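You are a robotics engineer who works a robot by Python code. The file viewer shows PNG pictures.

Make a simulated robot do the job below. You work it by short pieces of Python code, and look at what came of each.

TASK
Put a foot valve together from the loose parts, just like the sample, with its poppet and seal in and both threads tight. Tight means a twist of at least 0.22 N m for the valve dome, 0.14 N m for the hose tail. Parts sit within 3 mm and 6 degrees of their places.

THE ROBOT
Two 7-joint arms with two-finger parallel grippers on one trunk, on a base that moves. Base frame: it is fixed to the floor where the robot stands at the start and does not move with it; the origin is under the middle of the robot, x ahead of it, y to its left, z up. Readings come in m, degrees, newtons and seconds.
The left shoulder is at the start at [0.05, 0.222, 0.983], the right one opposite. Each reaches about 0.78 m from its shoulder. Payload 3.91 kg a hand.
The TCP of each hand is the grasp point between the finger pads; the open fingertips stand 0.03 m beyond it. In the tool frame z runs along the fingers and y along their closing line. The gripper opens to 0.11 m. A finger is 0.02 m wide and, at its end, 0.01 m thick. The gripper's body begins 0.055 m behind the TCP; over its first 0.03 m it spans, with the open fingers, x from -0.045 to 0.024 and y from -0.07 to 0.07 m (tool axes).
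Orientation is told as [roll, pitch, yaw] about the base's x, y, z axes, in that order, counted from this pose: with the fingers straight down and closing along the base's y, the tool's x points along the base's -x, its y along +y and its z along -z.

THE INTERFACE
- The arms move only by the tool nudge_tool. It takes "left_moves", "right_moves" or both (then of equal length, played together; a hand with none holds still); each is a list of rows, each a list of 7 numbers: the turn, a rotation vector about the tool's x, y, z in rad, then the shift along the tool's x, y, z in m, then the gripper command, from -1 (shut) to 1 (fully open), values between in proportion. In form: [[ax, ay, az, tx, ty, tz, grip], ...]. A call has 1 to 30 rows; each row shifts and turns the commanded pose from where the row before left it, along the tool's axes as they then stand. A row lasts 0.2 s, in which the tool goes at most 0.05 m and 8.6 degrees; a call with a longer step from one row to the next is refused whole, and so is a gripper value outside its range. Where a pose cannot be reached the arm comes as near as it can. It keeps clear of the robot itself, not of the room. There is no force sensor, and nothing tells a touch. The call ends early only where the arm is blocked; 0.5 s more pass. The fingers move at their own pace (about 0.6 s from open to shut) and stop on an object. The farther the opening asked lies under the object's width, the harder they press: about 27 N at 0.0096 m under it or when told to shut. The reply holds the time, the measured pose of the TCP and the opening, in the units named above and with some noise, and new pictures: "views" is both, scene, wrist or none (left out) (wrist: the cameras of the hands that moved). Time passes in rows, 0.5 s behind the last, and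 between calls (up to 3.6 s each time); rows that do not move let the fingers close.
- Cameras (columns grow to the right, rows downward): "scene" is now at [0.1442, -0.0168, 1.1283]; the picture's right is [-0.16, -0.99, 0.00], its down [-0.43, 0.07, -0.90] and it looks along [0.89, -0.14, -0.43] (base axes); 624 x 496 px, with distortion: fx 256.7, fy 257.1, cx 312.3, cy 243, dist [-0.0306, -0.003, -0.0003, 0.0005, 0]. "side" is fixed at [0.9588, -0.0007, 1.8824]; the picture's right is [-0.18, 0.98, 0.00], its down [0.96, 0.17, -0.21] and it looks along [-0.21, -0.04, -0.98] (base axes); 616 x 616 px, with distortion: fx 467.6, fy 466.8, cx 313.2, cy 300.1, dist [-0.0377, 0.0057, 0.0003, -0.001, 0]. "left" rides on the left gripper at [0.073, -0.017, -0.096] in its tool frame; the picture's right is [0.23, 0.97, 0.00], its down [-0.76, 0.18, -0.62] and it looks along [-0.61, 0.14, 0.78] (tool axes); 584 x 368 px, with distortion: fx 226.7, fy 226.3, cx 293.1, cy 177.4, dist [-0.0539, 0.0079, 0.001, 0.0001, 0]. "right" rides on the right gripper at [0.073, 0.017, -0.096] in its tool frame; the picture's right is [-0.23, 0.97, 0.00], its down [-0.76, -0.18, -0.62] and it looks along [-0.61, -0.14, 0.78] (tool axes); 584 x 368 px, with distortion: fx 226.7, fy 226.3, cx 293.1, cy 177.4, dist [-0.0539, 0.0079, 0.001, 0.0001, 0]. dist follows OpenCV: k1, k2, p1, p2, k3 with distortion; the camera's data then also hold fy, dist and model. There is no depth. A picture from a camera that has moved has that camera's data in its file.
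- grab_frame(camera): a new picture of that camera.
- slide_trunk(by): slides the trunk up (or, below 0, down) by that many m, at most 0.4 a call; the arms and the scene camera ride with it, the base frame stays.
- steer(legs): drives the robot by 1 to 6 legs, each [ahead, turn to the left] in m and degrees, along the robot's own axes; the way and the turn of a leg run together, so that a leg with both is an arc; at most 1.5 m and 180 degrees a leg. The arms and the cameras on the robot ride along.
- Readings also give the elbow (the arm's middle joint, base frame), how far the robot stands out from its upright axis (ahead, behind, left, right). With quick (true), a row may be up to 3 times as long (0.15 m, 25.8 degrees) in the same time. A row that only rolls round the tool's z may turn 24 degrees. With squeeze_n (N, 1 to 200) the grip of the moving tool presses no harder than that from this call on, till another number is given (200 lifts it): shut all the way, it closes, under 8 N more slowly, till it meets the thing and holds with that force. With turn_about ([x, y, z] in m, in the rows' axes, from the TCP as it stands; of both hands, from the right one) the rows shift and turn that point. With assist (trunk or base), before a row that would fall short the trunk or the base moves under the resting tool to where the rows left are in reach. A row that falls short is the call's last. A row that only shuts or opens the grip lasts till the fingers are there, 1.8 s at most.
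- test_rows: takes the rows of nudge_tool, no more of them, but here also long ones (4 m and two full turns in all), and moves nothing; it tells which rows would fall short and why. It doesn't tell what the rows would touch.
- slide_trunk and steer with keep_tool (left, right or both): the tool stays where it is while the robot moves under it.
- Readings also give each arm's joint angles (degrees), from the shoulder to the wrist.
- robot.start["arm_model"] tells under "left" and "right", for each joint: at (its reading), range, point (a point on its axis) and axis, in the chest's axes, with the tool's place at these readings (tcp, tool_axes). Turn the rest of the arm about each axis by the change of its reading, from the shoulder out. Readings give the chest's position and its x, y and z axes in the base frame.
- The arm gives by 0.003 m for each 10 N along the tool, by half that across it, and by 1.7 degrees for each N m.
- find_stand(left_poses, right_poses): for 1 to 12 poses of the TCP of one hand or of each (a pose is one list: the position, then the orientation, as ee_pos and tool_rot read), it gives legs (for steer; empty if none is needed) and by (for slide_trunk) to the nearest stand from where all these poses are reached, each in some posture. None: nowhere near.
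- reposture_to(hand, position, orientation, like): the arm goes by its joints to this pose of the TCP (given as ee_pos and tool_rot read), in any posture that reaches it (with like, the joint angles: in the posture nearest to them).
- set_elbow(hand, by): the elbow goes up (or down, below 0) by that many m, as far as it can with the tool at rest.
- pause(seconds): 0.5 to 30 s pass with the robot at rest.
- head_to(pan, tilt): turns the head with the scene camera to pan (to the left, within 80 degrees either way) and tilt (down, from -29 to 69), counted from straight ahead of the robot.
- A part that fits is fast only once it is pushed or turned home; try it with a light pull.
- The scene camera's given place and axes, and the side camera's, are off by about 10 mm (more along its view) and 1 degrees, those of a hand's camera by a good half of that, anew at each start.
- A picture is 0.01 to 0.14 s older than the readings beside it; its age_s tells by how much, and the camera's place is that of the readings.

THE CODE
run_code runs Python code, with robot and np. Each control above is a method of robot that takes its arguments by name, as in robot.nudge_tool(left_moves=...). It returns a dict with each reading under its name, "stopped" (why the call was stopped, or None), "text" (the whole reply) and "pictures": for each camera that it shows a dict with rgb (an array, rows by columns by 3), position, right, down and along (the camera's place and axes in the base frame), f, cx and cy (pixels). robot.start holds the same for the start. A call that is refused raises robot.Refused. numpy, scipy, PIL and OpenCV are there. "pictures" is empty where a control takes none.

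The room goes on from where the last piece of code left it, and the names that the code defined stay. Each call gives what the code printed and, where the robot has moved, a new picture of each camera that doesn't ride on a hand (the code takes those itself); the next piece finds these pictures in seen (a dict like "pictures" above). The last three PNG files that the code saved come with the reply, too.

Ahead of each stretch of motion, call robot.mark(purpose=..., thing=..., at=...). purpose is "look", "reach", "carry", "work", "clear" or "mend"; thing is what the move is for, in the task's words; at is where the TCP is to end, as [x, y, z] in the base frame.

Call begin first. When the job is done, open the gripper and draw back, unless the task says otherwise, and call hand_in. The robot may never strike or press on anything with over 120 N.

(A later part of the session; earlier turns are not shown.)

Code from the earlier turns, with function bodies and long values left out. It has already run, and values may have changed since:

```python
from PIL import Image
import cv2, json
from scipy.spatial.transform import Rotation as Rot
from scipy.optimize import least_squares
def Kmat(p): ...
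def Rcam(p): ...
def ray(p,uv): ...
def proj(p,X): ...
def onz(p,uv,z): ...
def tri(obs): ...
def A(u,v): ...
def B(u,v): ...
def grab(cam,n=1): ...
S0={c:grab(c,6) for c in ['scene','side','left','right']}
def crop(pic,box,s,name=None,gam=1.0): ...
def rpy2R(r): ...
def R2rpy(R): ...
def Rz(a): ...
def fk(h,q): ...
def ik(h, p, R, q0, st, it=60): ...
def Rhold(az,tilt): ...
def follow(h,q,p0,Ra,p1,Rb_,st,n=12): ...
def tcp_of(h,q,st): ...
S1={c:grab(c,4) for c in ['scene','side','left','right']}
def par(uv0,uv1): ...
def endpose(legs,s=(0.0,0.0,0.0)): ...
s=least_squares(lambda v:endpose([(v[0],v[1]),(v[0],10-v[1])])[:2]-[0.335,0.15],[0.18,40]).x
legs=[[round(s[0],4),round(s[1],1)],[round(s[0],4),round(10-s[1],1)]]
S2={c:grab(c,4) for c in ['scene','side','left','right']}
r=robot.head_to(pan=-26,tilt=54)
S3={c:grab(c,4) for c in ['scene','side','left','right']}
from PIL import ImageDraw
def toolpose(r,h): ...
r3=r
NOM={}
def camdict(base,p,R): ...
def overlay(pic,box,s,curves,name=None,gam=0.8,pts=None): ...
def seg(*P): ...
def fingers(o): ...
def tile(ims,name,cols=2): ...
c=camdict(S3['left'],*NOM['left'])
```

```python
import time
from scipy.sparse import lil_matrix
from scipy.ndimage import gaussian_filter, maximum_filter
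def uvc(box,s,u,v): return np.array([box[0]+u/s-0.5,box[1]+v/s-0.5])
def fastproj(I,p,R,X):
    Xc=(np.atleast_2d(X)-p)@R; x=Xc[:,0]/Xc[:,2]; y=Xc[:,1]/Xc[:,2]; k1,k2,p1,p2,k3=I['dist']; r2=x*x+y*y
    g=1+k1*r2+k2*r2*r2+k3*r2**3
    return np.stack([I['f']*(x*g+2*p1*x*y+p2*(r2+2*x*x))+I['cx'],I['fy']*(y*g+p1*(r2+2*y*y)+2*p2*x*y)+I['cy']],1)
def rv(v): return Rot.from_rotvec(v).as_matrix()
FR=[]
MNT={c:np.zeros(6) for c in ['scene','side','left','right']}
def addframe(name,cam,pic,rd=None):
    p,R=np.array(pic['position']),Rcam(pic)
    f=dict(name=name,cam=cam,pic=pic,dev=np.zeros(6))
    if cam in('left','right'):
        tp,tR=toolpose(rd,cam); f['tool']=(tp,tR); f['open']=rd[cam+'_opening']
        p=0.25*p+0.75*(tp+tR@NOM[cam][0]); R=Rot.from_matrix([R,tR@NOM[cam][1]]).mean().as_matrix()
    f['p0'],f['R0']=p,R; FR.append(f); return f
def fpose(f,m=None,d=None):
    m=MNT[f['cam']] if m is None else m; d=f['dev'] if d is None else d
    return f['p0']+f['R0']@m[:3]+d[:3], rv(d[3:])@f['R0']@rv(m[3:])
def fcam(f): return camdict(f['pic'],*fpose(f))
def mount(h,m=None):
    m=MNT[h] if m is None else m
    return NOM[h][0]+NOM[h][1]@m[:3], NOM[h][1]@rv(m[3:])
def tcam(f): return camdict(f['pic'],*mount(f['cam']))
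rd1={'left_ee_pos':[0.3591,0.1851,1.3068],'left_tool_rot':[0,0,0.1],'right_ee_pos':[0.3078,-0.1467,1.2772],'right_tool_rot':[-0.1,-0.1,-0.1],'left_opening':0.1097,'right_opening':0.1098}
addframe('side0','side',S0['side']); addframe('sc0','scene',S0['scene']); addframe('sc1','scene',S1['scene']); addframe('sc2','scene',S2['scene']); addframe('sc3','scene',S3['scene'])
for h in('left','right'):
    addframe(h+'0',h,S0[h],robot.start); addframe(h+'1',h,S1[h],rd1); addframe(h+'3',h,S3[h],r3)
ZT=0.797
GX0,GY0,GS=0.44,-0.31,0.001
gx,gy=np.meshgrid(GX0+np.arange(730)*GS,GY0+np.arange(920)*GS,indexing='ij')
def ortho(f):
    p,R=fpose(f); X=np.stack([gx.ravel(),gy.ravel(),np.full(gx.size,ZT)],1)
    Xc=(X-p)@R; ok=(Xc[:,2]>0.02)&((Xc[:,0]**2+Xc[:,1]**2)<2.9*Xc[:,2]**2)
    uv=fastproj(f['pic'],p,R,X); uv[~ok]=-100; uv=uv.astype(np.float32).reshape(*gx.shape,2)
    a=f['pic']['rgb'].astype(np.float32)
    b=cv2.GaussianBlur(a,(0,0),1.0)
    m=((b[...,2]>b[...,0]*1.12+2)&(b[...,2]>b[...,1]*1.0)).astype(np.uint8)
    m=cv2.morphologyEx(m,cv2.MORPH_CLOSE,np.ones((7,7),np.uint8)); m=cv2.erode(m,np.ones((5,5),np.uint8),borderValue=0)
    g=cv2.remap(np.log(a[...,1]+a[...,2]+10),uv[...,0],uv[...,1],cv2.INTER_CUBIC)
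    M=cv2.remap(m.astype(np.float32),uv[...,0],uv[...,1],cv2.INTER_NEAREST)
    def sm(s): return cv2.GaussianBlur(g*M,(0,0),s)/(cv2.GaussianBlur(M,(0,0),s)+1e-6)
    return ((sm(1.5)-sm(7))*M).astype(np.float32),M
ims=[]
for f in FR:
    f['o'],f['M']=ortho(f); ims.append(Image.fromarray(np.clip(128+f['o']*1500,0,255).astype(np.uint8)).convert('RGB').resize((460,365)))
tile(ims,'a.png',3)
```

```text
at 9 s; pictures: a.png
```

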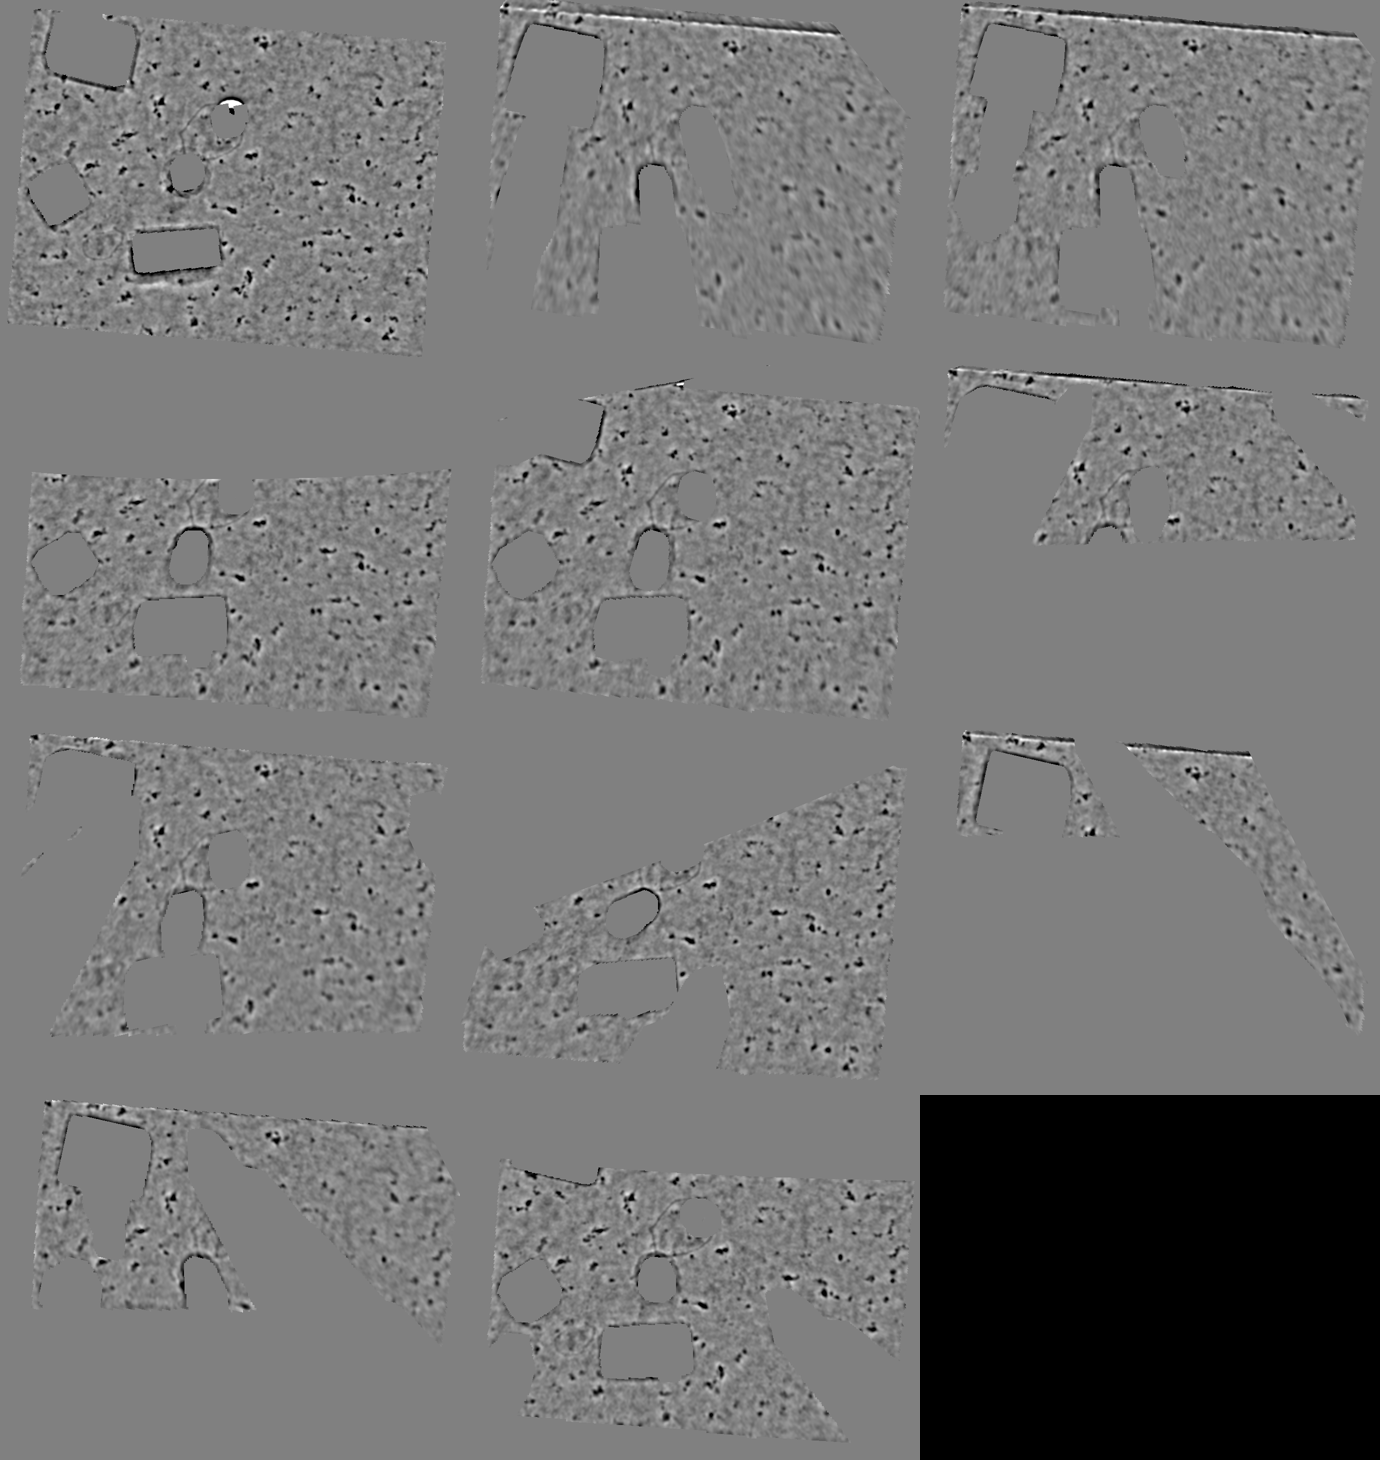

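```python
HW=14
def pickfeat(ref,M):
    Me=cv2.erode(M,np.ones((2*HW+5,2*HW+5),np.uint8),borderValue=0)
    e=cv2.cornerMinEigenVal(ref,15,3)*Me
    mx=(e==maximum_filter(e,25))&(e>0)
    ij=np.argwhere(mx); sc=e[mx]; o=np.argsort(-sc)[:230]
    return ij[o]
REF=FR[0]['o'].copy(); REFM=FR[0]['M'].copy()
FE=pickfeat(REF,REFM); PTS=np.stack([GX0+FE[:,0]*GS,GY0+FE[:,1]*GS],1)
def match(f,sr,thr=0.7):
    o,M=ortho(f); f['o'],f['M']=o,M; obs=[]; p,R=fpose(f)
    o=np.pad(o,60); M=np.pad(M,60)
    for k,(i,j) in enumerate(FE):
        T=REF[i-HW:i+HW+1,j-HW:j+HW+1]
        ci,cj=int(round((PTS[k,0]-GX0)/GS))+60,int(round((PTS[k,1]-GY0)/GS))+60
        Wn=o[ci-HW-sr:ci+HW+sr+1,cj-HW-sr:cj+HW+sr+1]
        if Wn.shape!=(2*HW+2*sr+1,)*2 or M[ci,cj]==0: continue
        c=cv2.matchTemplate(Wn,T,cv2.TM_CCOEFF_NORMED); a,b=np.unravel_index(np.argmax(c),c.shape)
        if c[a,b]<thr or min(a,b)==0 or max(a,b)==2*sr: continue
        pi,pj=ci+a-sr,cj+b-sr
        if M[pi-HW:pi+HW+1,pj-HW:pj+HW+1].mean()<0.97: continue
        da=0.5*(c[a-1,b]-c[a+1,b])/(c[a-1,b]-2*c[a,b]+c[a+1,b]); db=0.5*(c[a,b-1]-c[a,b+1])/(c[a,b-1]-2*c[a,b]+c[a,b+1])
        X=np.array([GX0+(pi-60+da)*GS,GY0+(pj-60+db)*GS,ZT]); obs.append((k,*fastproj(f['pic'],p,R,X)[0]))
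    f['obs']=np.array(obs).reshape(-1,3); return len(obs)
# gripper observations: (hand, opening, kind, side, uv)
GO=[]
def g_(h,o,box,s,off,side,d):
    for k,uv in d.items(): GO.append((h,o,k,side,uvc(box,s,uv[0]-off,uv[1])))
g_('right',0.1098,(150,135),7,0,-1,dict(near=(483,97),far=(558,243),fedge=(392,690)))
g_('right',0.1098,(380,95),7,700,1,dict(near=(783,106),far=(779,296),fedge=(1060,728),nedge=(1270,685)))
g_('left',0.1097,(110,95),7,0,-1,dict(near=(611,103),far=(614,305),fedge=(290,830)))
g_('left',0.1097,(360,135),7,700,1,dict(near=(855,92),far=(768,252),fedge=(1003,792),nedge=(1290,810)))
for h,L in (('right',[(292,526),(413,512),(781,463),(957,437)]),('left',[(189,483),(398,511),(829,559),(965,570)])):
    for (k,s),uv in zip([('s2',-1),('s1',-1),('s1',1),('s2',1)],L): GO.append((h,0,k,s,uvc((0,0),2,*uv)))
GP=np.array([0.009,0.03,0.0,0.022,-0.062,0.03,0.055]) # half width, tip z, pad dy, screw x, z, y1, y2
CAMS=['scene','side','left','right']
def gres(mn,g):
    out=[]
    for h,o,k,s,uv in GO:
        p,R=mount(h,mn[h]); I=S0[h]; y=s*(o/2+g[2])
        if k in('near','far'): out+=list((fastproj(I,p,R,[g[0] if k=='near' else -g[0],y,g[1]])[0]-uv)/0.5)
        elif k in('s1','s2'): out+=list((fastproj(I,p,R,[g[3],s*(g[5] if k=='s1' else g[6]),g[4]])[0]-uv)/0.7)
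        else:
            x=g[0] if k=='nedge' else -g[0]; q=fastproj(I,p,R,[[x,y,z] for z in np.linspace(-0.05,0.03,9)])
            i=min(np.argmin(np.linalg.norm(q-uv,axis=1)),7); t=q[i+1]-q[i]; out.append((t[0]*(uv-q[i])[1]-t[1]*(uv-q[i])[0])/np.linalg.norm(t)/0.7)
    return out+[(g[0]-0.0095)/0.001,(g[1]-0.03)/0.0005,g[2]/0.0004]
def BA(verbose=True,nit=6):
    global PTS,ZT,GP
    F=[f for f in FR if len(f.get('obs',[]))>0]
    nf=len(F); x0=np.r_[np.concatenate([MNT[c] for c in CAMS]),ZT,GP,np.concatenate([f['dev'] for f in F]),PTS.ravel()]
    oF=32; oP=oF+6*nf; P0=PTS.copy()
    def fres(f,m,d,z,pts):
        p,R=fpose(f,m,d); k=f['obs'][:,0].astype(int)
        return ((fastproj(f['pic'],p,R,np.c_[pts[k],np.full(len(k),z)])-f['obs'][:,1:])/0.3).ravel()
    x=x0.copy()
    for it in range(nit):
        H=np.zeros((len(x),len(x))); g=np.zeros(len(x)); pts=x[oP:].reshape(-1,2); e=1e-6
        for n,f in enumerate(F):
            ci=CAMS.index(f['cam'])*6; idx=np.r_[ci:ci+6,oF+6*n:oF+6*n+6,24]; v=x[idx]
            fun=lambda v,pts=pts:fres(f,v[:6],v[6:12],v[12],pts)
            r0=fun(v); k=f['obs'][:,0].astype(int); J=np.zeros((len(r0),13+2*len(k)))
            for a in range(13): J[:,a]=(fun(v+e*np.eye(13)[a])-r0)/e
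            for a in range(2):
                d=(fun(v,pts+e*np.eye(2)[a])-r0)/e; J[np.arange(len(r0)),13+2*(np.arange(len(r0))//2)+a]=d
            nr=np.linalg.norm(r0.reshape(-1,2),axis=1); cs=max(2.0,40/3**it) if nit>4 else 2.0; w=np.repeat(1/(1+(nr/cs)**2),2); f['rms']=np.median(nr)*0.3
            ii=np.r_[idx,(oP+2*k[:,None]+np.arange(2)).ravel()]
            H[np.ix_(ii,ii)]+=J.T@(J*w[:,None]); g[ii]+=J.T@(w*r0)
        idx=np.r_[12:24,25:32]; fun=lambda v:np.array(gres({'left':v[:6],'right':v[6:12]},v[12:])); v=x[idx]; r0=fun(v)
        J=np.stack([(fun(v+e*np.eye(19)[a])-r0)/e for a in range(19)],1); H[np.ix_(idx,idx)]+=J.T@J; g[idx]+=J.T@r0; gr=r0
        sig=np.r_[[0.01]*3,[0.015]*3,[0.01]*3,[0.015]*3,[0.005]*3,[0.008]*3,[0.005]*3,[0.008]*3,[0.02],[0.02]*7,np.concatenate([[1e-5]*6 if f['cam']=='side' else ([0.002]*3+[0.003]*3 if f['cam']=='scene' else [0.0007]*3+[0.0015]*3) for f in F]),[0.05]*PTS.size]
        mu=np.r_[np.zeros(24),0.797,x0[25:32],np.zeros(6*nf),P0.ravel()]
        H[np.diag_indices(len(x))]+=1/sig**2; g+=(x-mu)/sig**2
        x-=np.linalg.solve(H,g)
    for i,c in enumerate(CAMS): MNT[c]=x[6*i:6*i+6]
    ZT=x[24]; GP=x[25:32]; PTS=x[oP:].reshape(-1,2)
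    for n,f in enumerate(F): f['dev']=x[oF+6*n:oF+6*n+6]
    if verbose:
        sd_=np.sqrt(np.diag(np.linalg.inv(H)))
        for i,c in enumerate(CAMS): print(c,(MNT[c][:3]*1000).round(1),np.degrees(MNT[c][3:]).round(2),'sd',(sd_[6*i:6*i+3]*1000).round(1),np.degrees(sd_[6*i+3:6*i+6]).round(2))
        print('ZT',ZT,sd_[24],'GP',GP,'grip res',np.abs(gr).max().round(1),np.sqrt((gr**2).mean()).round(2))
        for f in F[-verbose if verbose>1 else 0:]: print(' ',f['name'],len(f['obs']),round(f['rms'],2),(f['dev'][:3]*1000).round(1),np.degrees(f['dev'][3:]).round(2))
t=time.time()
print([match(f,30,0.78) for f in FR]); BA(False,8)
print([match(f,5) for f in FR]); BA(); print(time.time()-t)
print(mount('right'),mount('left'))
```

```text
[230, 100, 116, 116, 168, 60, 113, 115, 16, 42, 114]
[230, 120, 141, 125, 181, 60, 121, 120, 29, 70, 126]
scene [ 6.4  4.4 -1.3] [ 0.32  0.29 -0.02] sd [1.1 1.2 1.3] [0.09 0.1  0.09]
side [ 1.3  2.  -1.1] [-0.13  0.27  0.16] sd [1.4 1.7 1.4] [0.07 0.07 0.06]
left [ 0.4 -0.1  9.4] [-0.48  0.24  0.47] sd [0.2 0.4 1. ] [0.06 0.06 0.06]
right [-3.8  3.1 -0.2] [-0.07 -1.02  0.12] sd [0.2 0.4 1. ] [0.06 0.06 0.06]
ZT 0.7972926384958544 0.0012810416369232823 GP [ 0.0093  0.0299  0.0002  0.0229 -0.0629  0.0248  0.0453] grip res 2.2 0.7
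  side0 230 0.07 [0. 0. 0.] [ 0. -0. -0.]
  sc0 120 0.14 [-1.2 -0.   0.1] [ 0.01  0.01 -0.01]
  sc1 141 0.13 [-0.7  0.2  0.3] [-0.03  0.   -0.01]
  sc2 125 0.11 [ 0.5  0.1 -0.2] [-0.01  0.01  0.01]
  sc3 181 0.09 [ 0.9 -0.5 -0.8] [ 0.01 -0.03 -0.01]
  left0 60 0.08 [ 0.2 -0.   0.1] [ 0.01 -0.02 -0.03]
  left1 121 0.09 [-0.4 -0.4 -0.1] [-0.01 -0.01 -0.01]
  left3 120 0.09 [-0.1  0.1  0.5] [-0.03 -0.02 -0.  ]
  right0 29 0.14 [-0.1 -0.1  0.1] [-0.02  0.01  0.01]
  right1 70 0.13 [ 0.3  0.5 -0.3] [ 0.03 -0.    0.02]
  right3 126 0.1 [ 0.1 -0.  -0.1] [-0.07 -0.02  0.01]
9.627841711044312
(array([ 0.0716,  0.0128, -0.0981]), array([[-0.2387, -0.7623, -0.6017],
       [ 0.971 , -0.1788, -0.1587],
       [ 0.0134, -0.6221,  0.7828]])) (array([ 0.0675, -0.0153, -0.0886]), array([[ 0.2227, -0.758 , -0.613 ],
       [ 0.9749,  0.1684,  0.1459],
       [-0.0074, -0.6301,  0.7765]]))
at 9 s; pictures: none, as the robot has not moved
```

```python
FN={f['name']:f for f in FR}
def C(n): return fcam([f for f in FR if f['name']==n][-1])
Bs=lambda u,v:uvc((205,165),4,u,v); As=lambda u,v:uvc((170,180),5,u,v); S3c=lambda u,v:uvc((200,130),5,u,v); H2=lambda u,v:uvc((0,0),2,u,v)
est={}
est['sample']=tri([(C('sc0'),uvc((285,185),8,342,82)),(C('left0'),uvc((0,80),7,120,875)),(C('side0'),uvc((262,175),8,222,87))])
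est['body']=tri([(C('sc3'),S3c(481,524)),(C('side0'),uvc((324,302),8,247,227)),(C('right3'),H2(615,214)),(C('left3'),H2(248,87))])
est['dome']=tri([(C('sc3'),S3c(325,808)),(C('side0'),Bs(775,497)),(C('sc0'),As(127,355))])
est['ring']=tri([(C('sc3'),S3c(963,440)),(C('side0'),uvc((213,299),8,234,249)),(C('right3'),H2(424,240))])
est['pop']=tri([(C('sc3'),S3c(530,302)),(C('side0'),uvc((286,365),8,240,235)),(C('sc0'),As(464,172))])
est['tail']=tri([(C('sc3'),S3c(370,297)),(C('side0'),uvc((322,368),8,250,245)),(C('sc0'),As(331,146)),(C('right3'),H2(634,321))])
for k,v in est.items(): print(k,v)
def circ(c,r,z=None,ax=None,n=49):
    c=np.array([c[0],c[1],c[2] if z is None else z],float); t=np.linspace(0,2*np.pi,n)
    P_=np.stack([np.cos(t),np.sin(t),0*t],1)*r
    return c+(P_ if ax is None else P_@ax.T)
def box_at(cam,X,hw,hh=None):
    u,v=proj(cam,X)[0]; hh=hh or hw; return (int(u-hw),int(v-hh),int(u-hw)+2*hw,int(v-hh)+2*hh)
def vplane(cam,c,z0,z1,w=0.04,s=6000,gam=0.75,step=0.01):
    d=np.array(c[:2])-cam['position'][:2]; d/=np.linalg.norm(d); rt=np.array([d[1],-d[0],0])
    a,z=np.meshgrid(np.arange(-w,w,1/s),np.arange(z1,z0,-1/s))
    X=np.array([c[0],c[1],0])+a.ravel()[:,None]*rt+z.ravel()[:,None]*np.array([0,0,1])
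    uv=fastproj(cam,cam['position'],Rcam(cam),X).astype(np.float32).reshape(*a.shape,2)
    g=cv2.remap(cam['rgb'],uv[...,0],uv[...,1],cv2.INTER_LANCZOS4); im=Image.fromarray((255*(g/255.)**gam).astype(np.uint8)); dr=ImageDraw.Draw(im)
    for zz in np.arange(np.ceil(z0/step)*step,z1,step):
        y=(z1-zz)*s; dr.line([(0,y),(25,y)],fill=(0,255,0)); dr.line([(w*s-6,y),(w*s+6,y)],fill=(0,255,0)); dr.text((27,y-5),'%.3f'%zz,fill=(0,255,0))
    for aa in np.arange(-0.03,0.031,0.01): dr.line([((aa+w)*s,0),((aa+w)*s,15)],fill=(0,255,0))
    return im
sp=est['sample'][0]
tile([vplane(C(n),sp,0.82,1.03) for n in('sc0','sc1','left0')],'a.png',3)
```

```text
sample (array([ 0.5507, -0.1168,  1.0129]), [array([0.1, 0.3]), array([0.1, 0.5]), array([-0. , -0.2])])
body (array([0.7946, 0.0677, 0.8686]), [array([0.2, 0.6]), array([ 0.1, -0.3]), array([0.1, 0.4]), array([-0.2,  0.3])])
dome (array([0.6853, 0.152 , 0.8635]), [array([0.1, 0.7]), array([0.6, 0.2]), array([ 0.7, -0.4])])
ring (array([ 0.8307, -0.186 ,  0.8133]), [array([ 0. , -0.1]), array([-0.4, -0.2]), array([ 0.5, -0.1])])
pop (array([0.9455, 0.0074, 0.8519]), [array([ 0. , -0.2]), array([-0.1, -0.1]), array([-0.1,  0.1])])
tail (array([0.9407, 0.087 , 0.8756]), [array([0.1, 0.3]), array([ 0.2, -0.2]), array([ 0.3, -0. ]), array([0.2, 0.4])])
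at 9 s; pictures: a.png
```

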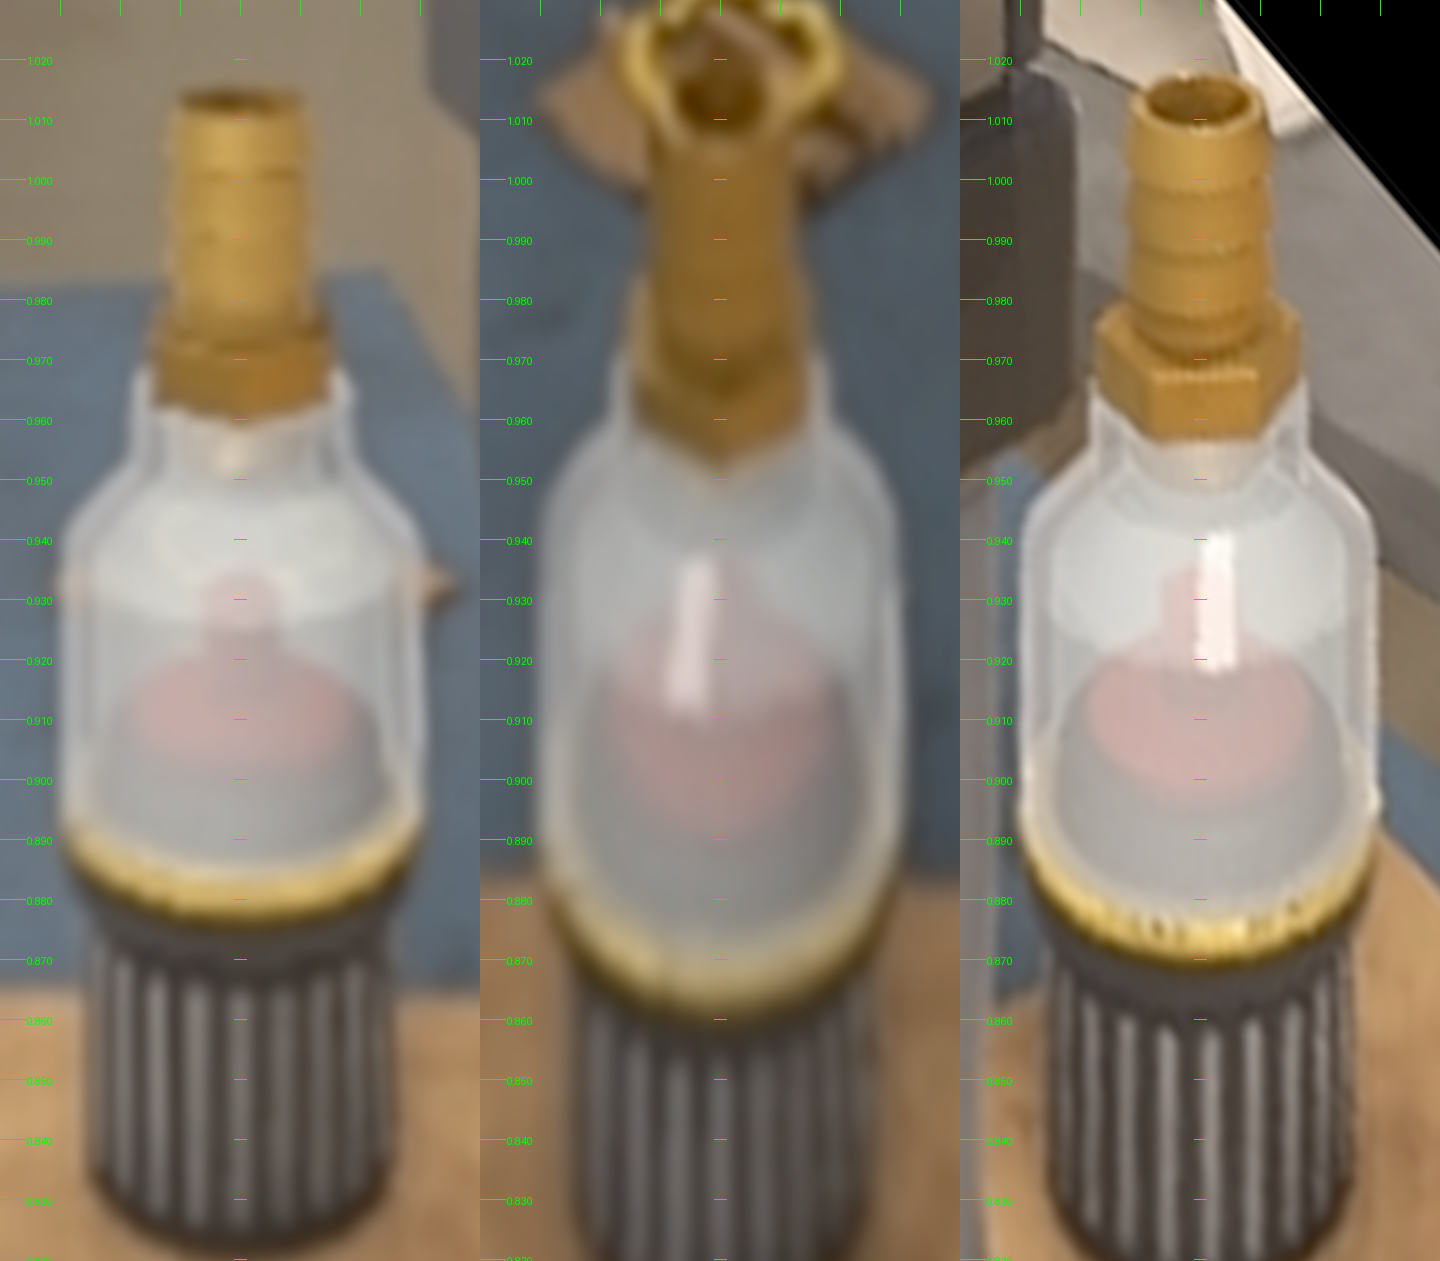

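```python
from scipy.interpolate import PchipInterpolator
LAST=r3
CMD={h:list(toolpose(r3,h)) for h in('left','right')}; GRIP={'left':1.0,'right':1.0}
def gcmd(o): return float(np.clip(o/0.11*2-1,-1,1))
def plan(h,wps,v=0.04,w=7.5,n=None,g=None,gspan=(0,1),minrows=2):
    # wps: list of (pos,R); smooth path through them, eased at both ends
    Ps=[CMD[h][0]]+[np.array(p,float) for p,_ in wps]; Rs=[CMD[h][1]]+[R for _,R in wps]
    rvs=[Rot.from_matrix(Rs[i+1]@Rs[i].T).as_rotvec() for i in range(len(wps))]
    L=np.array([max(np.linalg.norm(Ps[i+1]-Ps[i])/v,np.degrees(np.linalg.norm(rvs[i]))/w,1e-3) for i in range(len(wps))]); T=np.r_[0,np.cumsum(L)]
    if n is None: n=max(minrows,int(np.ceil(T[-1]*1.1+1.2)))
    f=PchipInterpolator(T,np.array(Ps)); sp=np.minimum(1,np.minimum(np.arange(n)+0.8,n-np.arange(n)-0.2)/2.0); s=np.cumsum(sp)/sp.sum()*T[-1]
    out=[]; g0=GRIP[h]; g=g0 if g is None else g
    for k,t in enumerate(s):
        i=min(np.searchsorted(T,t-1e-9)-1,len(wps)-1); a=np.clip(((k+1)/n-gspan[0])/(gspan[1]-gspan[0]),0,1)
        out.append((f(min(t,T[-1])),rv(rvs[i]*(t-T[i])/L[i])@Rs[i],g0+(g-g0)*a))
    return out
def torows(h,path):
    p,R=CMD[h]; rows=[]
    for p1,R1,g in path:
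        rows.append([float(x) for x in np.r_[Rot.from_matrix(R.T@R1).as_rotvec(),R.T@(p1-p),np.clip(g,-1,1)]]); p,R=p1,R1
    return rows
def run(right=None,left=None,quiet=False,**kw):
    global LAST
    paths={h:p for h,p in(('right',right),('left',left)) if p}
    n=max(len(p) for p in paths.values())
    for h in paths: paths[h]=paths[h]+[paths[h][-1]]*(n-len(paths[h]))
    r=robot.nudge_tool(**{h+'_moves':torows(h,p) for h,p in paths.items()},**kw); LAST=r
    for h,p in paths.items():
        CMD[h]=[p[-1][0].copy(),p[-1][1].copy()]; GRIP[h]=p[-1][2]; mp,mR=toolpose(r,h)
        if not quiet: print(h,'t',r['clock'],'pos',mp,'err mm',((mp-CMD[h][0])*1000).round(1),'rot',r[h+'_tool_rot'],'rerr',np.degrees(Rot.from_matrix(mR@CMD[h][1].T).as_rotvec()).round(2),'open',r[h+'_opening'],'q',r[h+'_joint angles'],'elbow',r[h+'_elbow'],'chest z',r['chest position'][2])
    if r['stopped']: print('STOPPED',r['stopped'],r['text'])
    return r
def test(right=None,left=None):
    r=robot.test_rows(**{h+'_moves':torows(h,p) for h,p in(('right',right),('left',left)) if p}); print(r['text']); return r
def hold(h,g,n=1): return [(CMD[h][0],CMD[h][1],g)]*n
def Y(a): return rpy2R([0,0,a])
def locate(f,it=6):
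    sig=np.array([0.003]*3+[0.005]*3) if f['cam']=='scene' else np.array([0.001]*3+[0.002]*3)
    for sr in(8,3):
        if match(f,sr)<4: break
        k=f['obs'][:,0].astype(int); X=np.c_[PTS[k],np.full(len(k),ZT)]
        def res(d):
            p,R=fpose(f,None,d); dist=np.linalg.norm(X-p,axis=1)[:,None]; s=np.hypot(0.15,0.00025*f['pic']['f']/dist)
            return np.r_[((fastproj(f['pic'],p,R,X)-f['obs'][:,1:])/s).ravel(),d/sig]
        s=least_squares(res,f['dev'],loss='soft_l1',x_scale=1e-3); f['dev']=s.x; f['rms']=np.median(np.abs(s.fun))
    return f
def truetool(f):
    p,R=fpose(f); mp,mR=mount(f['cam']); tR=R@mR.T; return p-tR@mp,tR
def shot(name,cam,n=3,loc=True):
    f=addframe(name,cam,grab(cam,n),LAST)
    if loc and cam!='side':
        locate(f); print(name,'nobs',len(f['obs']),'dev mm',(f['dev'][:3]*1000).round(1),np.degrees(f['dev'][3:]).round(2),'rms',round(f.get('rms',-1),2),end=' ')
        if cam in('left','right'):
            tp,tR=truetool(f); print('true tool',tp,R2rpy(tR).round(2),'-cmd',((tp-CMD[cam][0])*1000).round(1),end='')
        print()
    return f
RING=est['ring'][0]
path=plan('right',[((0.815,-0.165,1.02),Y(11)),((RING[0],RING[1],0.885),Y(12))],g=gcmd(0.08))
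print(len(path)); test(right=path)
robot.mark(purpose="reach",thing="seal",at=[RING[0],RING[1],0.839])
run(right=path)
f=shot('r_ring1','right')
crop(f['pic'],(0,0,584,368),2,'a.png')
c=fcam(f); overlay(c,box_at(c,RING,70,60),8,[circ(RING,0.030),circ(RING,0.024)],'b.png')
```

```text
16
every row is in reach
right t 12.3 pos [ 0.829  -0.1881  0.8856] err mm [-1.7 -2.1  0.6] rot [-0.4, 0.0, 12.1] rerr [-0.39 -0.08  0.1 ] open 0.08 q [95.3, 69.9, -116.4, 92.8, -89.5, 68.7, -160.3] elbow [0.5911, -0.3089, 1.1811] chest z 1.1797
r_ring1 nobs 15 dev mm [-0.5 -0.2 -0.4] [-0.08  0.    0.07] rms 0.64 true tool [ 0.8282 -0.1882  0.8855] [-0.44 -0.03 12.15] -cmd [-2.4 -2.2  0.5]
at 12 s; pictures: scene, side, a.png, b.png
```

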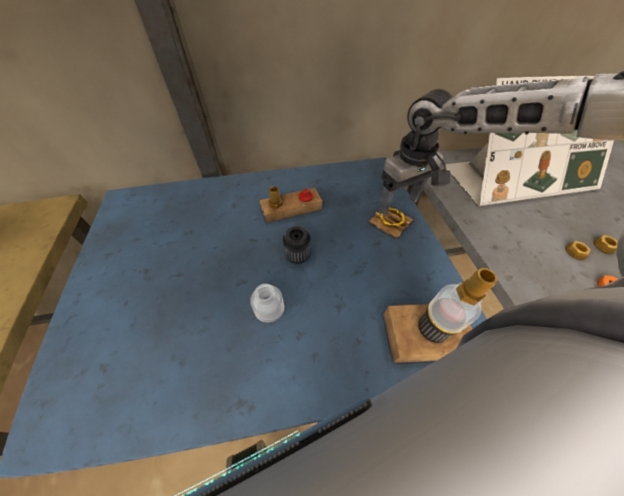

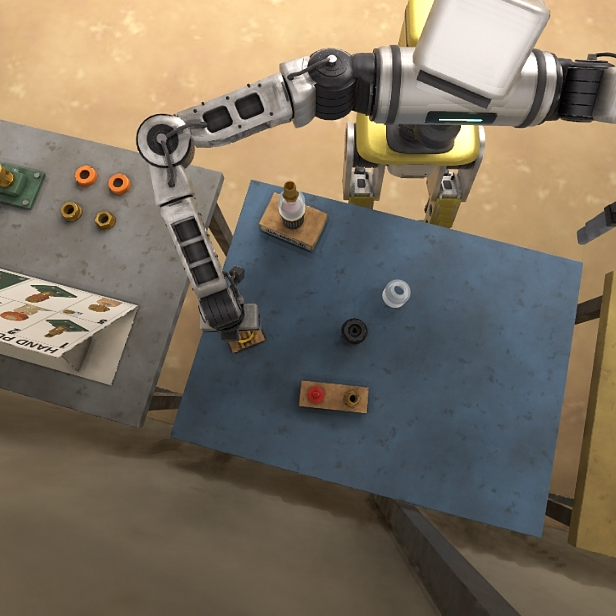

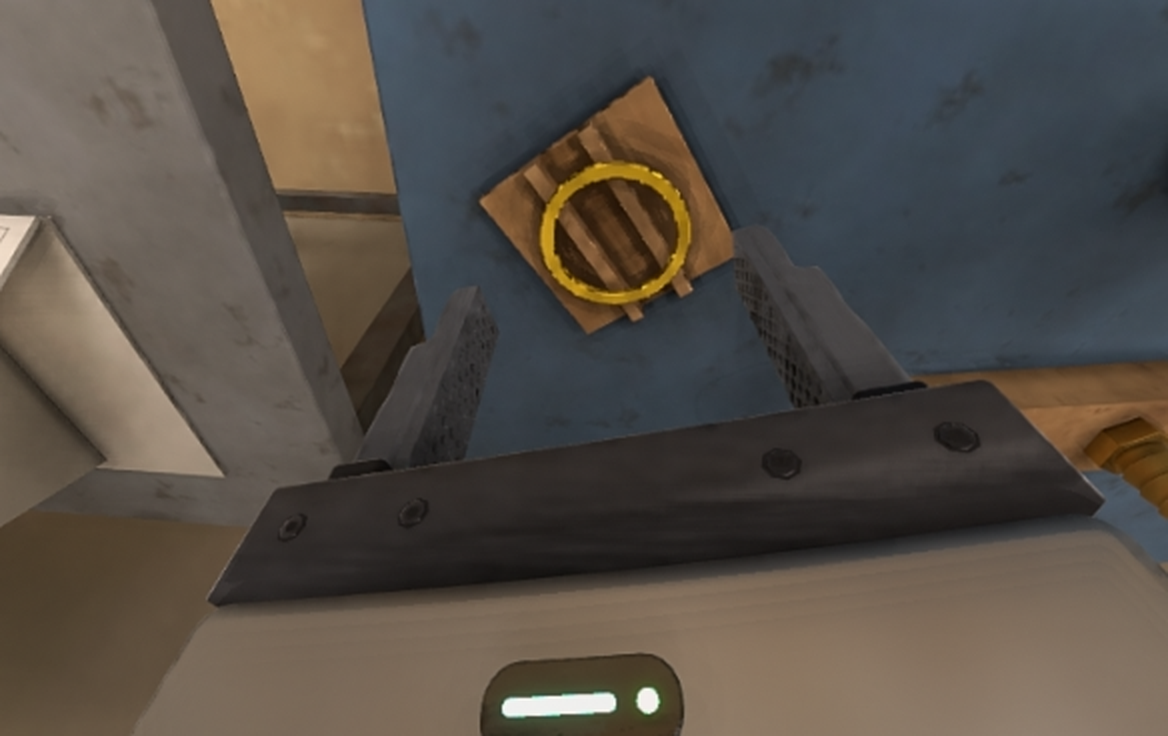

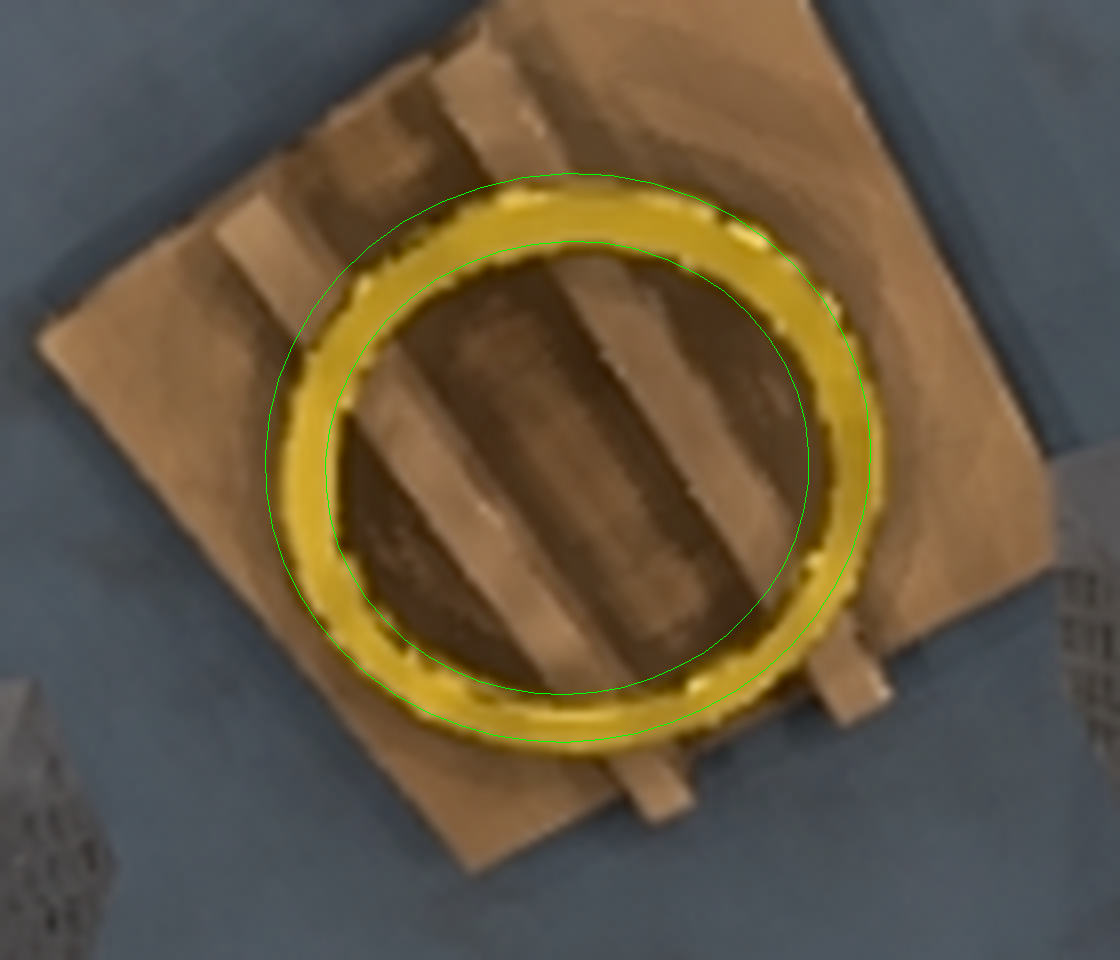

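```python
from scipy.ndimage import map_coordinates
def yellow(rgb):
    a=rgb.astype(float); return np.clip(((a[...,1]-a[...,2])/(a[...,1]+30)-0.36)/0.2,0,1)*np.clip((a[...,1]-60)/40,0,1)
def ringpts(cam,c,Rr=0.027,ax=None,ok=None,hw=0.0055):
    Ym=yellow(cam['rgb']); out=[]
    Q=circ(c,Rr,ax=ax,n=73)[:-1]; uv=proj(cam,Q); t=np.roll(uv,-1,0)-np.roll(uv,1,0); t/=np.linalg.norm(t,axis=1)[:,None]; nn=np.c_[t[:,1],-t[:,0]]
    for i in range(len(Q)):
        sc=cam['f']/((Q[i]-cam['position'])@cam['along']); s=np.linspace(-hw,hw,41)*sc*1.2; pp=uv[i]+s[:,None]*nn[i]
        v=map_coordinates(Ym,[pp[:,1],pp[:,0]],order=1); wd=v.sum()*(s[1]-s[0])/sc
        if 0.003<wd<0.009 and v[0]<0.3 and v[-1]<0.3 and (ok is None or ok(i*5)): out.append((*(v@pp/v.sum()),wd))
    return np.array(out)
def curvedist(cam,Q,uv):
    q=fastproj(cam,cam['position'],Rcam(cam),Q); d=uv[:,None,:]-q[None,:-1]; t=q[1:]-q[:-1]; L2=(t*t).sum(1)
    a=np.clip((d*t).sum(2)/L2,0,1); e=d-a[...,None]*t; n=np.linalg.norm(e,axis=2); i=n.argmin(1); r_=np.arange(len(uv))
    return n[r_,i]*np.sign(t[i,0]*e[r_,i,1]-t[i,1]*e[r_,i,0])
cams=[C(n) for n in('r_ring1','side0','sc3','right3','sc2')]
x=np.r_[RING+[0,0.001,0],0.027]
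for it in range(3):
    O=[ringpts(c,x[:3],x[3]) for c in cams]
    s=least_squares(lambda x:np.concatenate([curvedist(c,circ(x[:3],x[3],n=145),o[:,:2]) for c,o in zip(cams,O) if len(o)]),x,loss='soft_l1',f_scale=0.3,x_scale=1e-3); x=s.x
print(x,[(len(o),np.median(o[:,2]).round(4)) for o in O if len(o)],np.std(s.fun))
RING=x[:3].copy(); RR=x[3]
tile([overlay(c,box_at(c,RING,hw),int(640/2/hw),[circ(RING,RR)]) for c,hw in zip(cams[:4],(53,20,20,20))],'a.png')
# plate corner height
print(tri([(C('r_ring1'),H2(481,201)),(C('sc3'),S3c(982,540)),(C('side0'),uvc((213,299),8,62,180))]))
print(tri([(C('r_ring1'),H2(650,77)),(C('sc3'),S3c(846,457)),(C('side0'),uvc((213,299),8,322,76))]))
```

```text
[ 0.8306 -0.1847  0.8155  0.027 ] [(72, np.float64(0.0051)), (71, np.float64(0.0052)), (49, np.float64(0.0046)), (63, np.float64(0.0043)), (62, np.float64(0.0049))] 0.2616146181908322
(array([ 0.8262, -0.2436,  0.7359]), [array([  9.8, -14.6]), array([ 8.8, -3.6]), array([3.3, 7.3])])
(array([ 0.7903, -0.1511,  0.8354]), [array([38.9, 32.7]), array([20.1,  5. ]), array([5.8, 5.3])])
at 12 s; pictures: a.png
```

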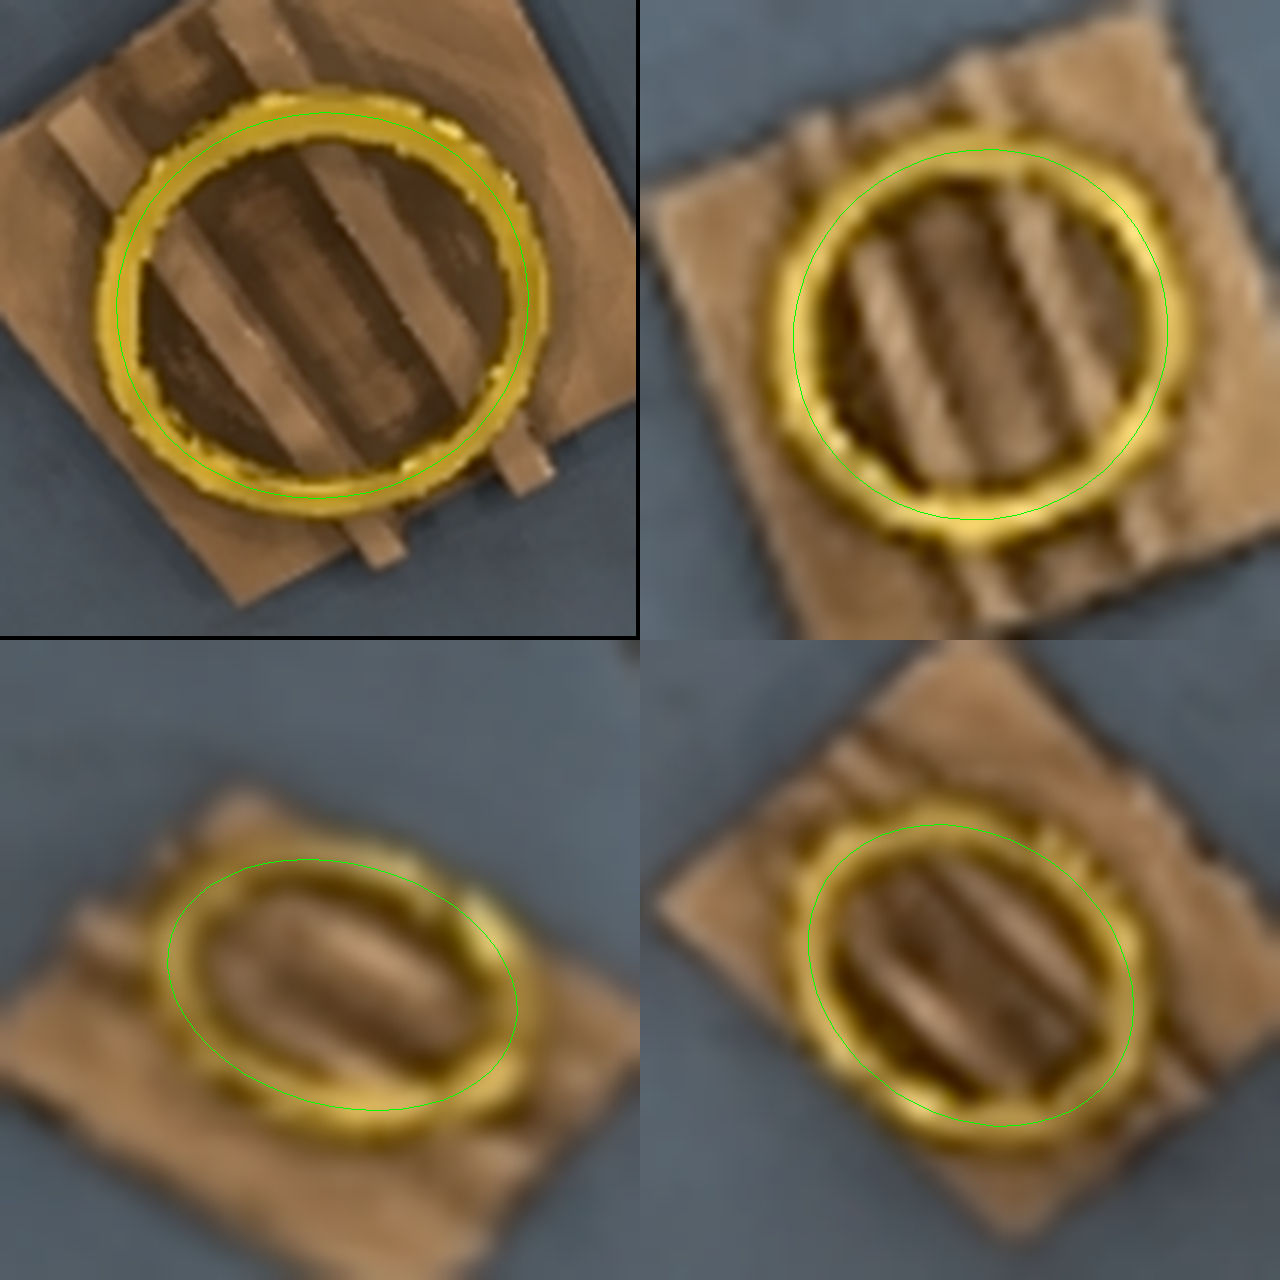

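```python
path=plan('right',[((RING[0]+0.001,RING[1]+0.001,0.8408),Y(12))],v=0.02,g=gcmd(0.072))
run(right=path)
f=shot('r_ring2','right'); c=fcam(f)
tc=tcam(f)
overlay(c,(200,70,420,230),6,[circ(RING,RR)]+[((truetool(f)[0]+q@truetool(f)[1].T),(255,0,0)) for q in fingers(f['open'])],'a.png')
tp,tR=truetool(f); print('ring in tool',tR.T@(RING-tp))
```

```text
right t 13.4 pos [ 0.8317 -0.1845  0.8404] err mm [ 0.1 -0.8 -0.4] rot [-0.4, 0.1, 12.1] rerr [-0.41  0.01  0.1 ] open 0.0718 q [88.7, 66.2, -117.2, 88.4, -90.1, 61.9, -160.3] elbow [0.6007, -0.3025, 1.1658] chest z 1.1797
r_ring2 nobs 4 dev mm [-0.8 -1.7 -0.2] [ 0.   -0.03  0.15] rms 0.78 true tool [ 0.8312 -0.1859  0.8403] [-0.43 -0.01 12.19] -cmd [-0.5 -2.2 -0.5]
ring in tool [0.0003 0.0015 0.0248]
at 13 s; pictures: scene, side, a.png
```

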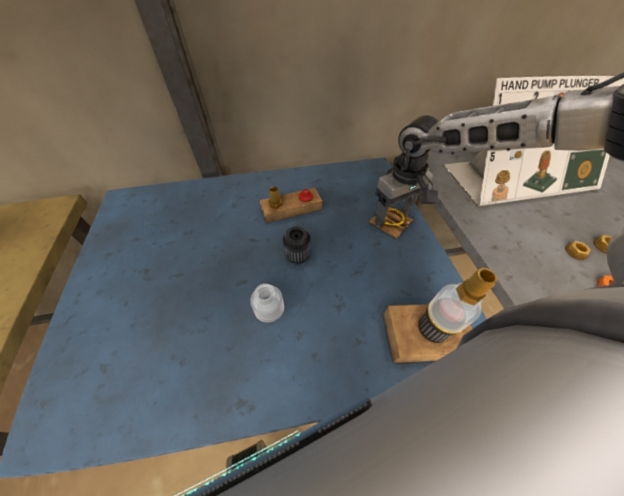

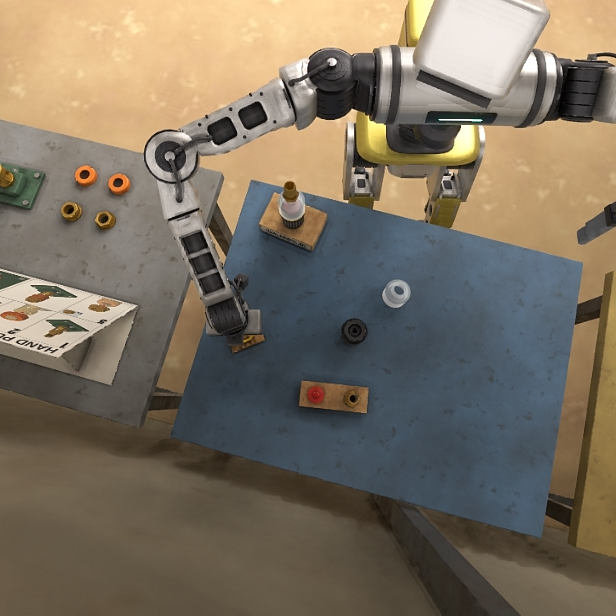

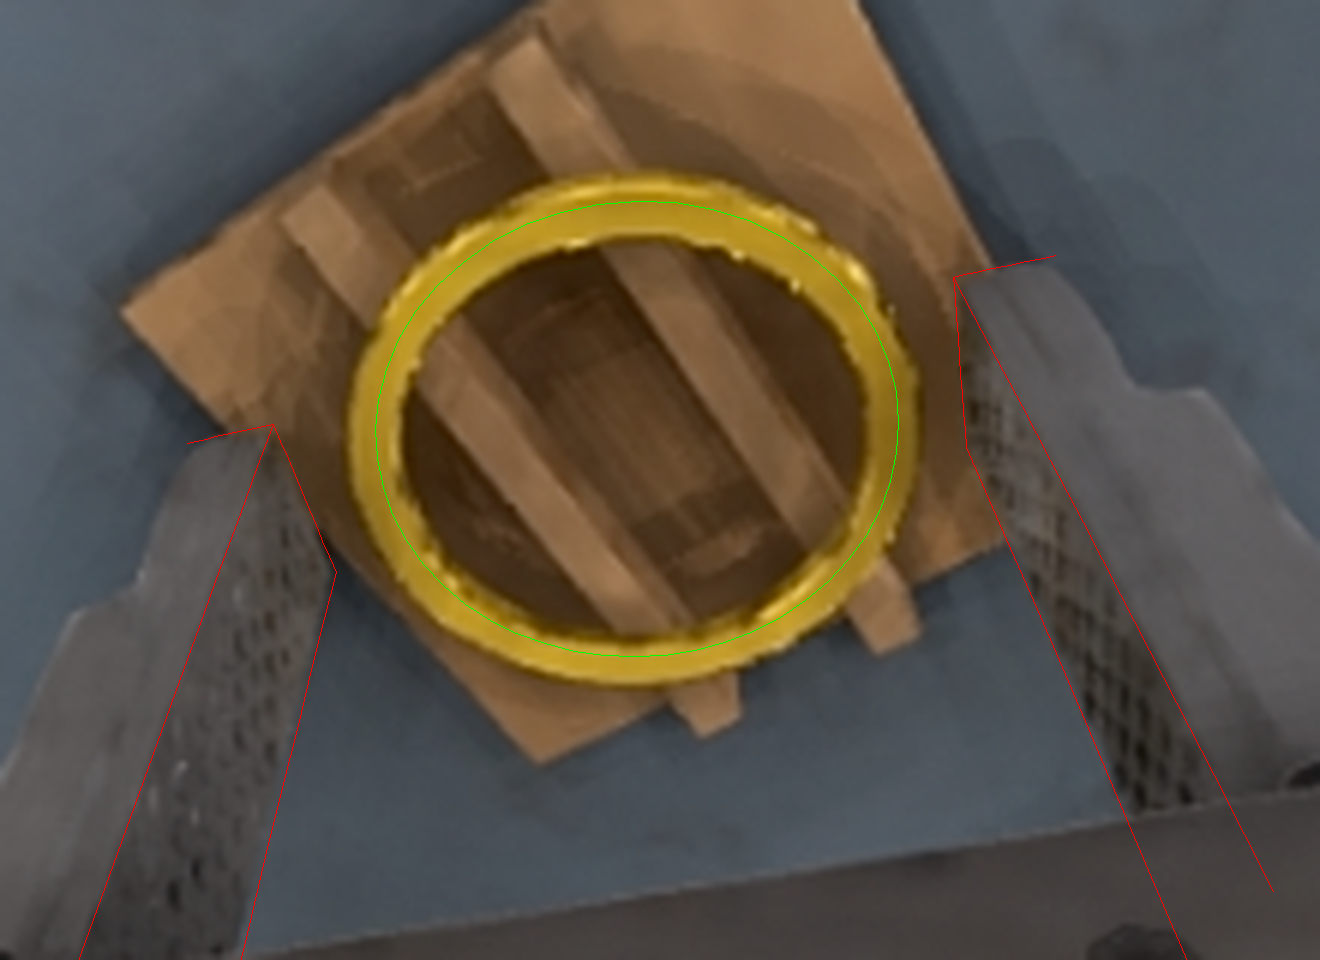

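```python
p=CMD['right'][0]+[0,0.001,0]
run(right=[(p,Y(12),gcmd(0.066)),(p,Y(12),-1.0),(p,Y(12),-1.0),(p,Y(12),-1.0),(p,Y(12),-1.0)],squeeze_n=12)
f=shot('r_ring3','right',loc=False); tc=tcam(f)
def fit_held_ring(tc,x0=(0,0,0.025,0,0)):
    x=np.array(x0,float)
    for it in range(3):
        o=ringpts(tc,x[:3],RR,ax=rv([x[3],x[4],0]))
        s=least_squares(lambda x:np.r_[curvedist(tc,circ(x[:3],RR,ax=rv([x[3],x[4],0]),n=145),o[:,:2])/0.3,x[3:]/0.1],x,loss='soft_l1',x_scale=[1e-3]*3+[0.02]*2); x=s.x
    print('held ring',x[:3],np.degrees(x[3:]),len(o),np.std(s.fun)); return x
xr=fit_held_ring(tc)
overlay(tc,(200,70,420,230),6,[circ(xr[:3],RR,ax=rv([xr[3],xr[4],0]))]+[(q,(255,0,0)) for q in fingers(f['open'])],'a.png')
```

```text
right t 15.0 pos [ 0.8309 -0.1861  0.8405] err mm [-0.7 -3.4 -0.3] rot [0.1, 0.0, 12.1] rerr [0.1  0.02 0.1 ] open 0.0586 q [88.7, 66.4, -117.0, 88.5, -89.9, 61.8, -160.5] elbow [0.6007, -0.3025, 1.1658] chest z 1.1797
held ring [ 0.     -0.0003  0.0248] [ 0.2768 -0.9996] 58 0.8047768857329249
at 15 s; pictures: scene, side, a.png
```

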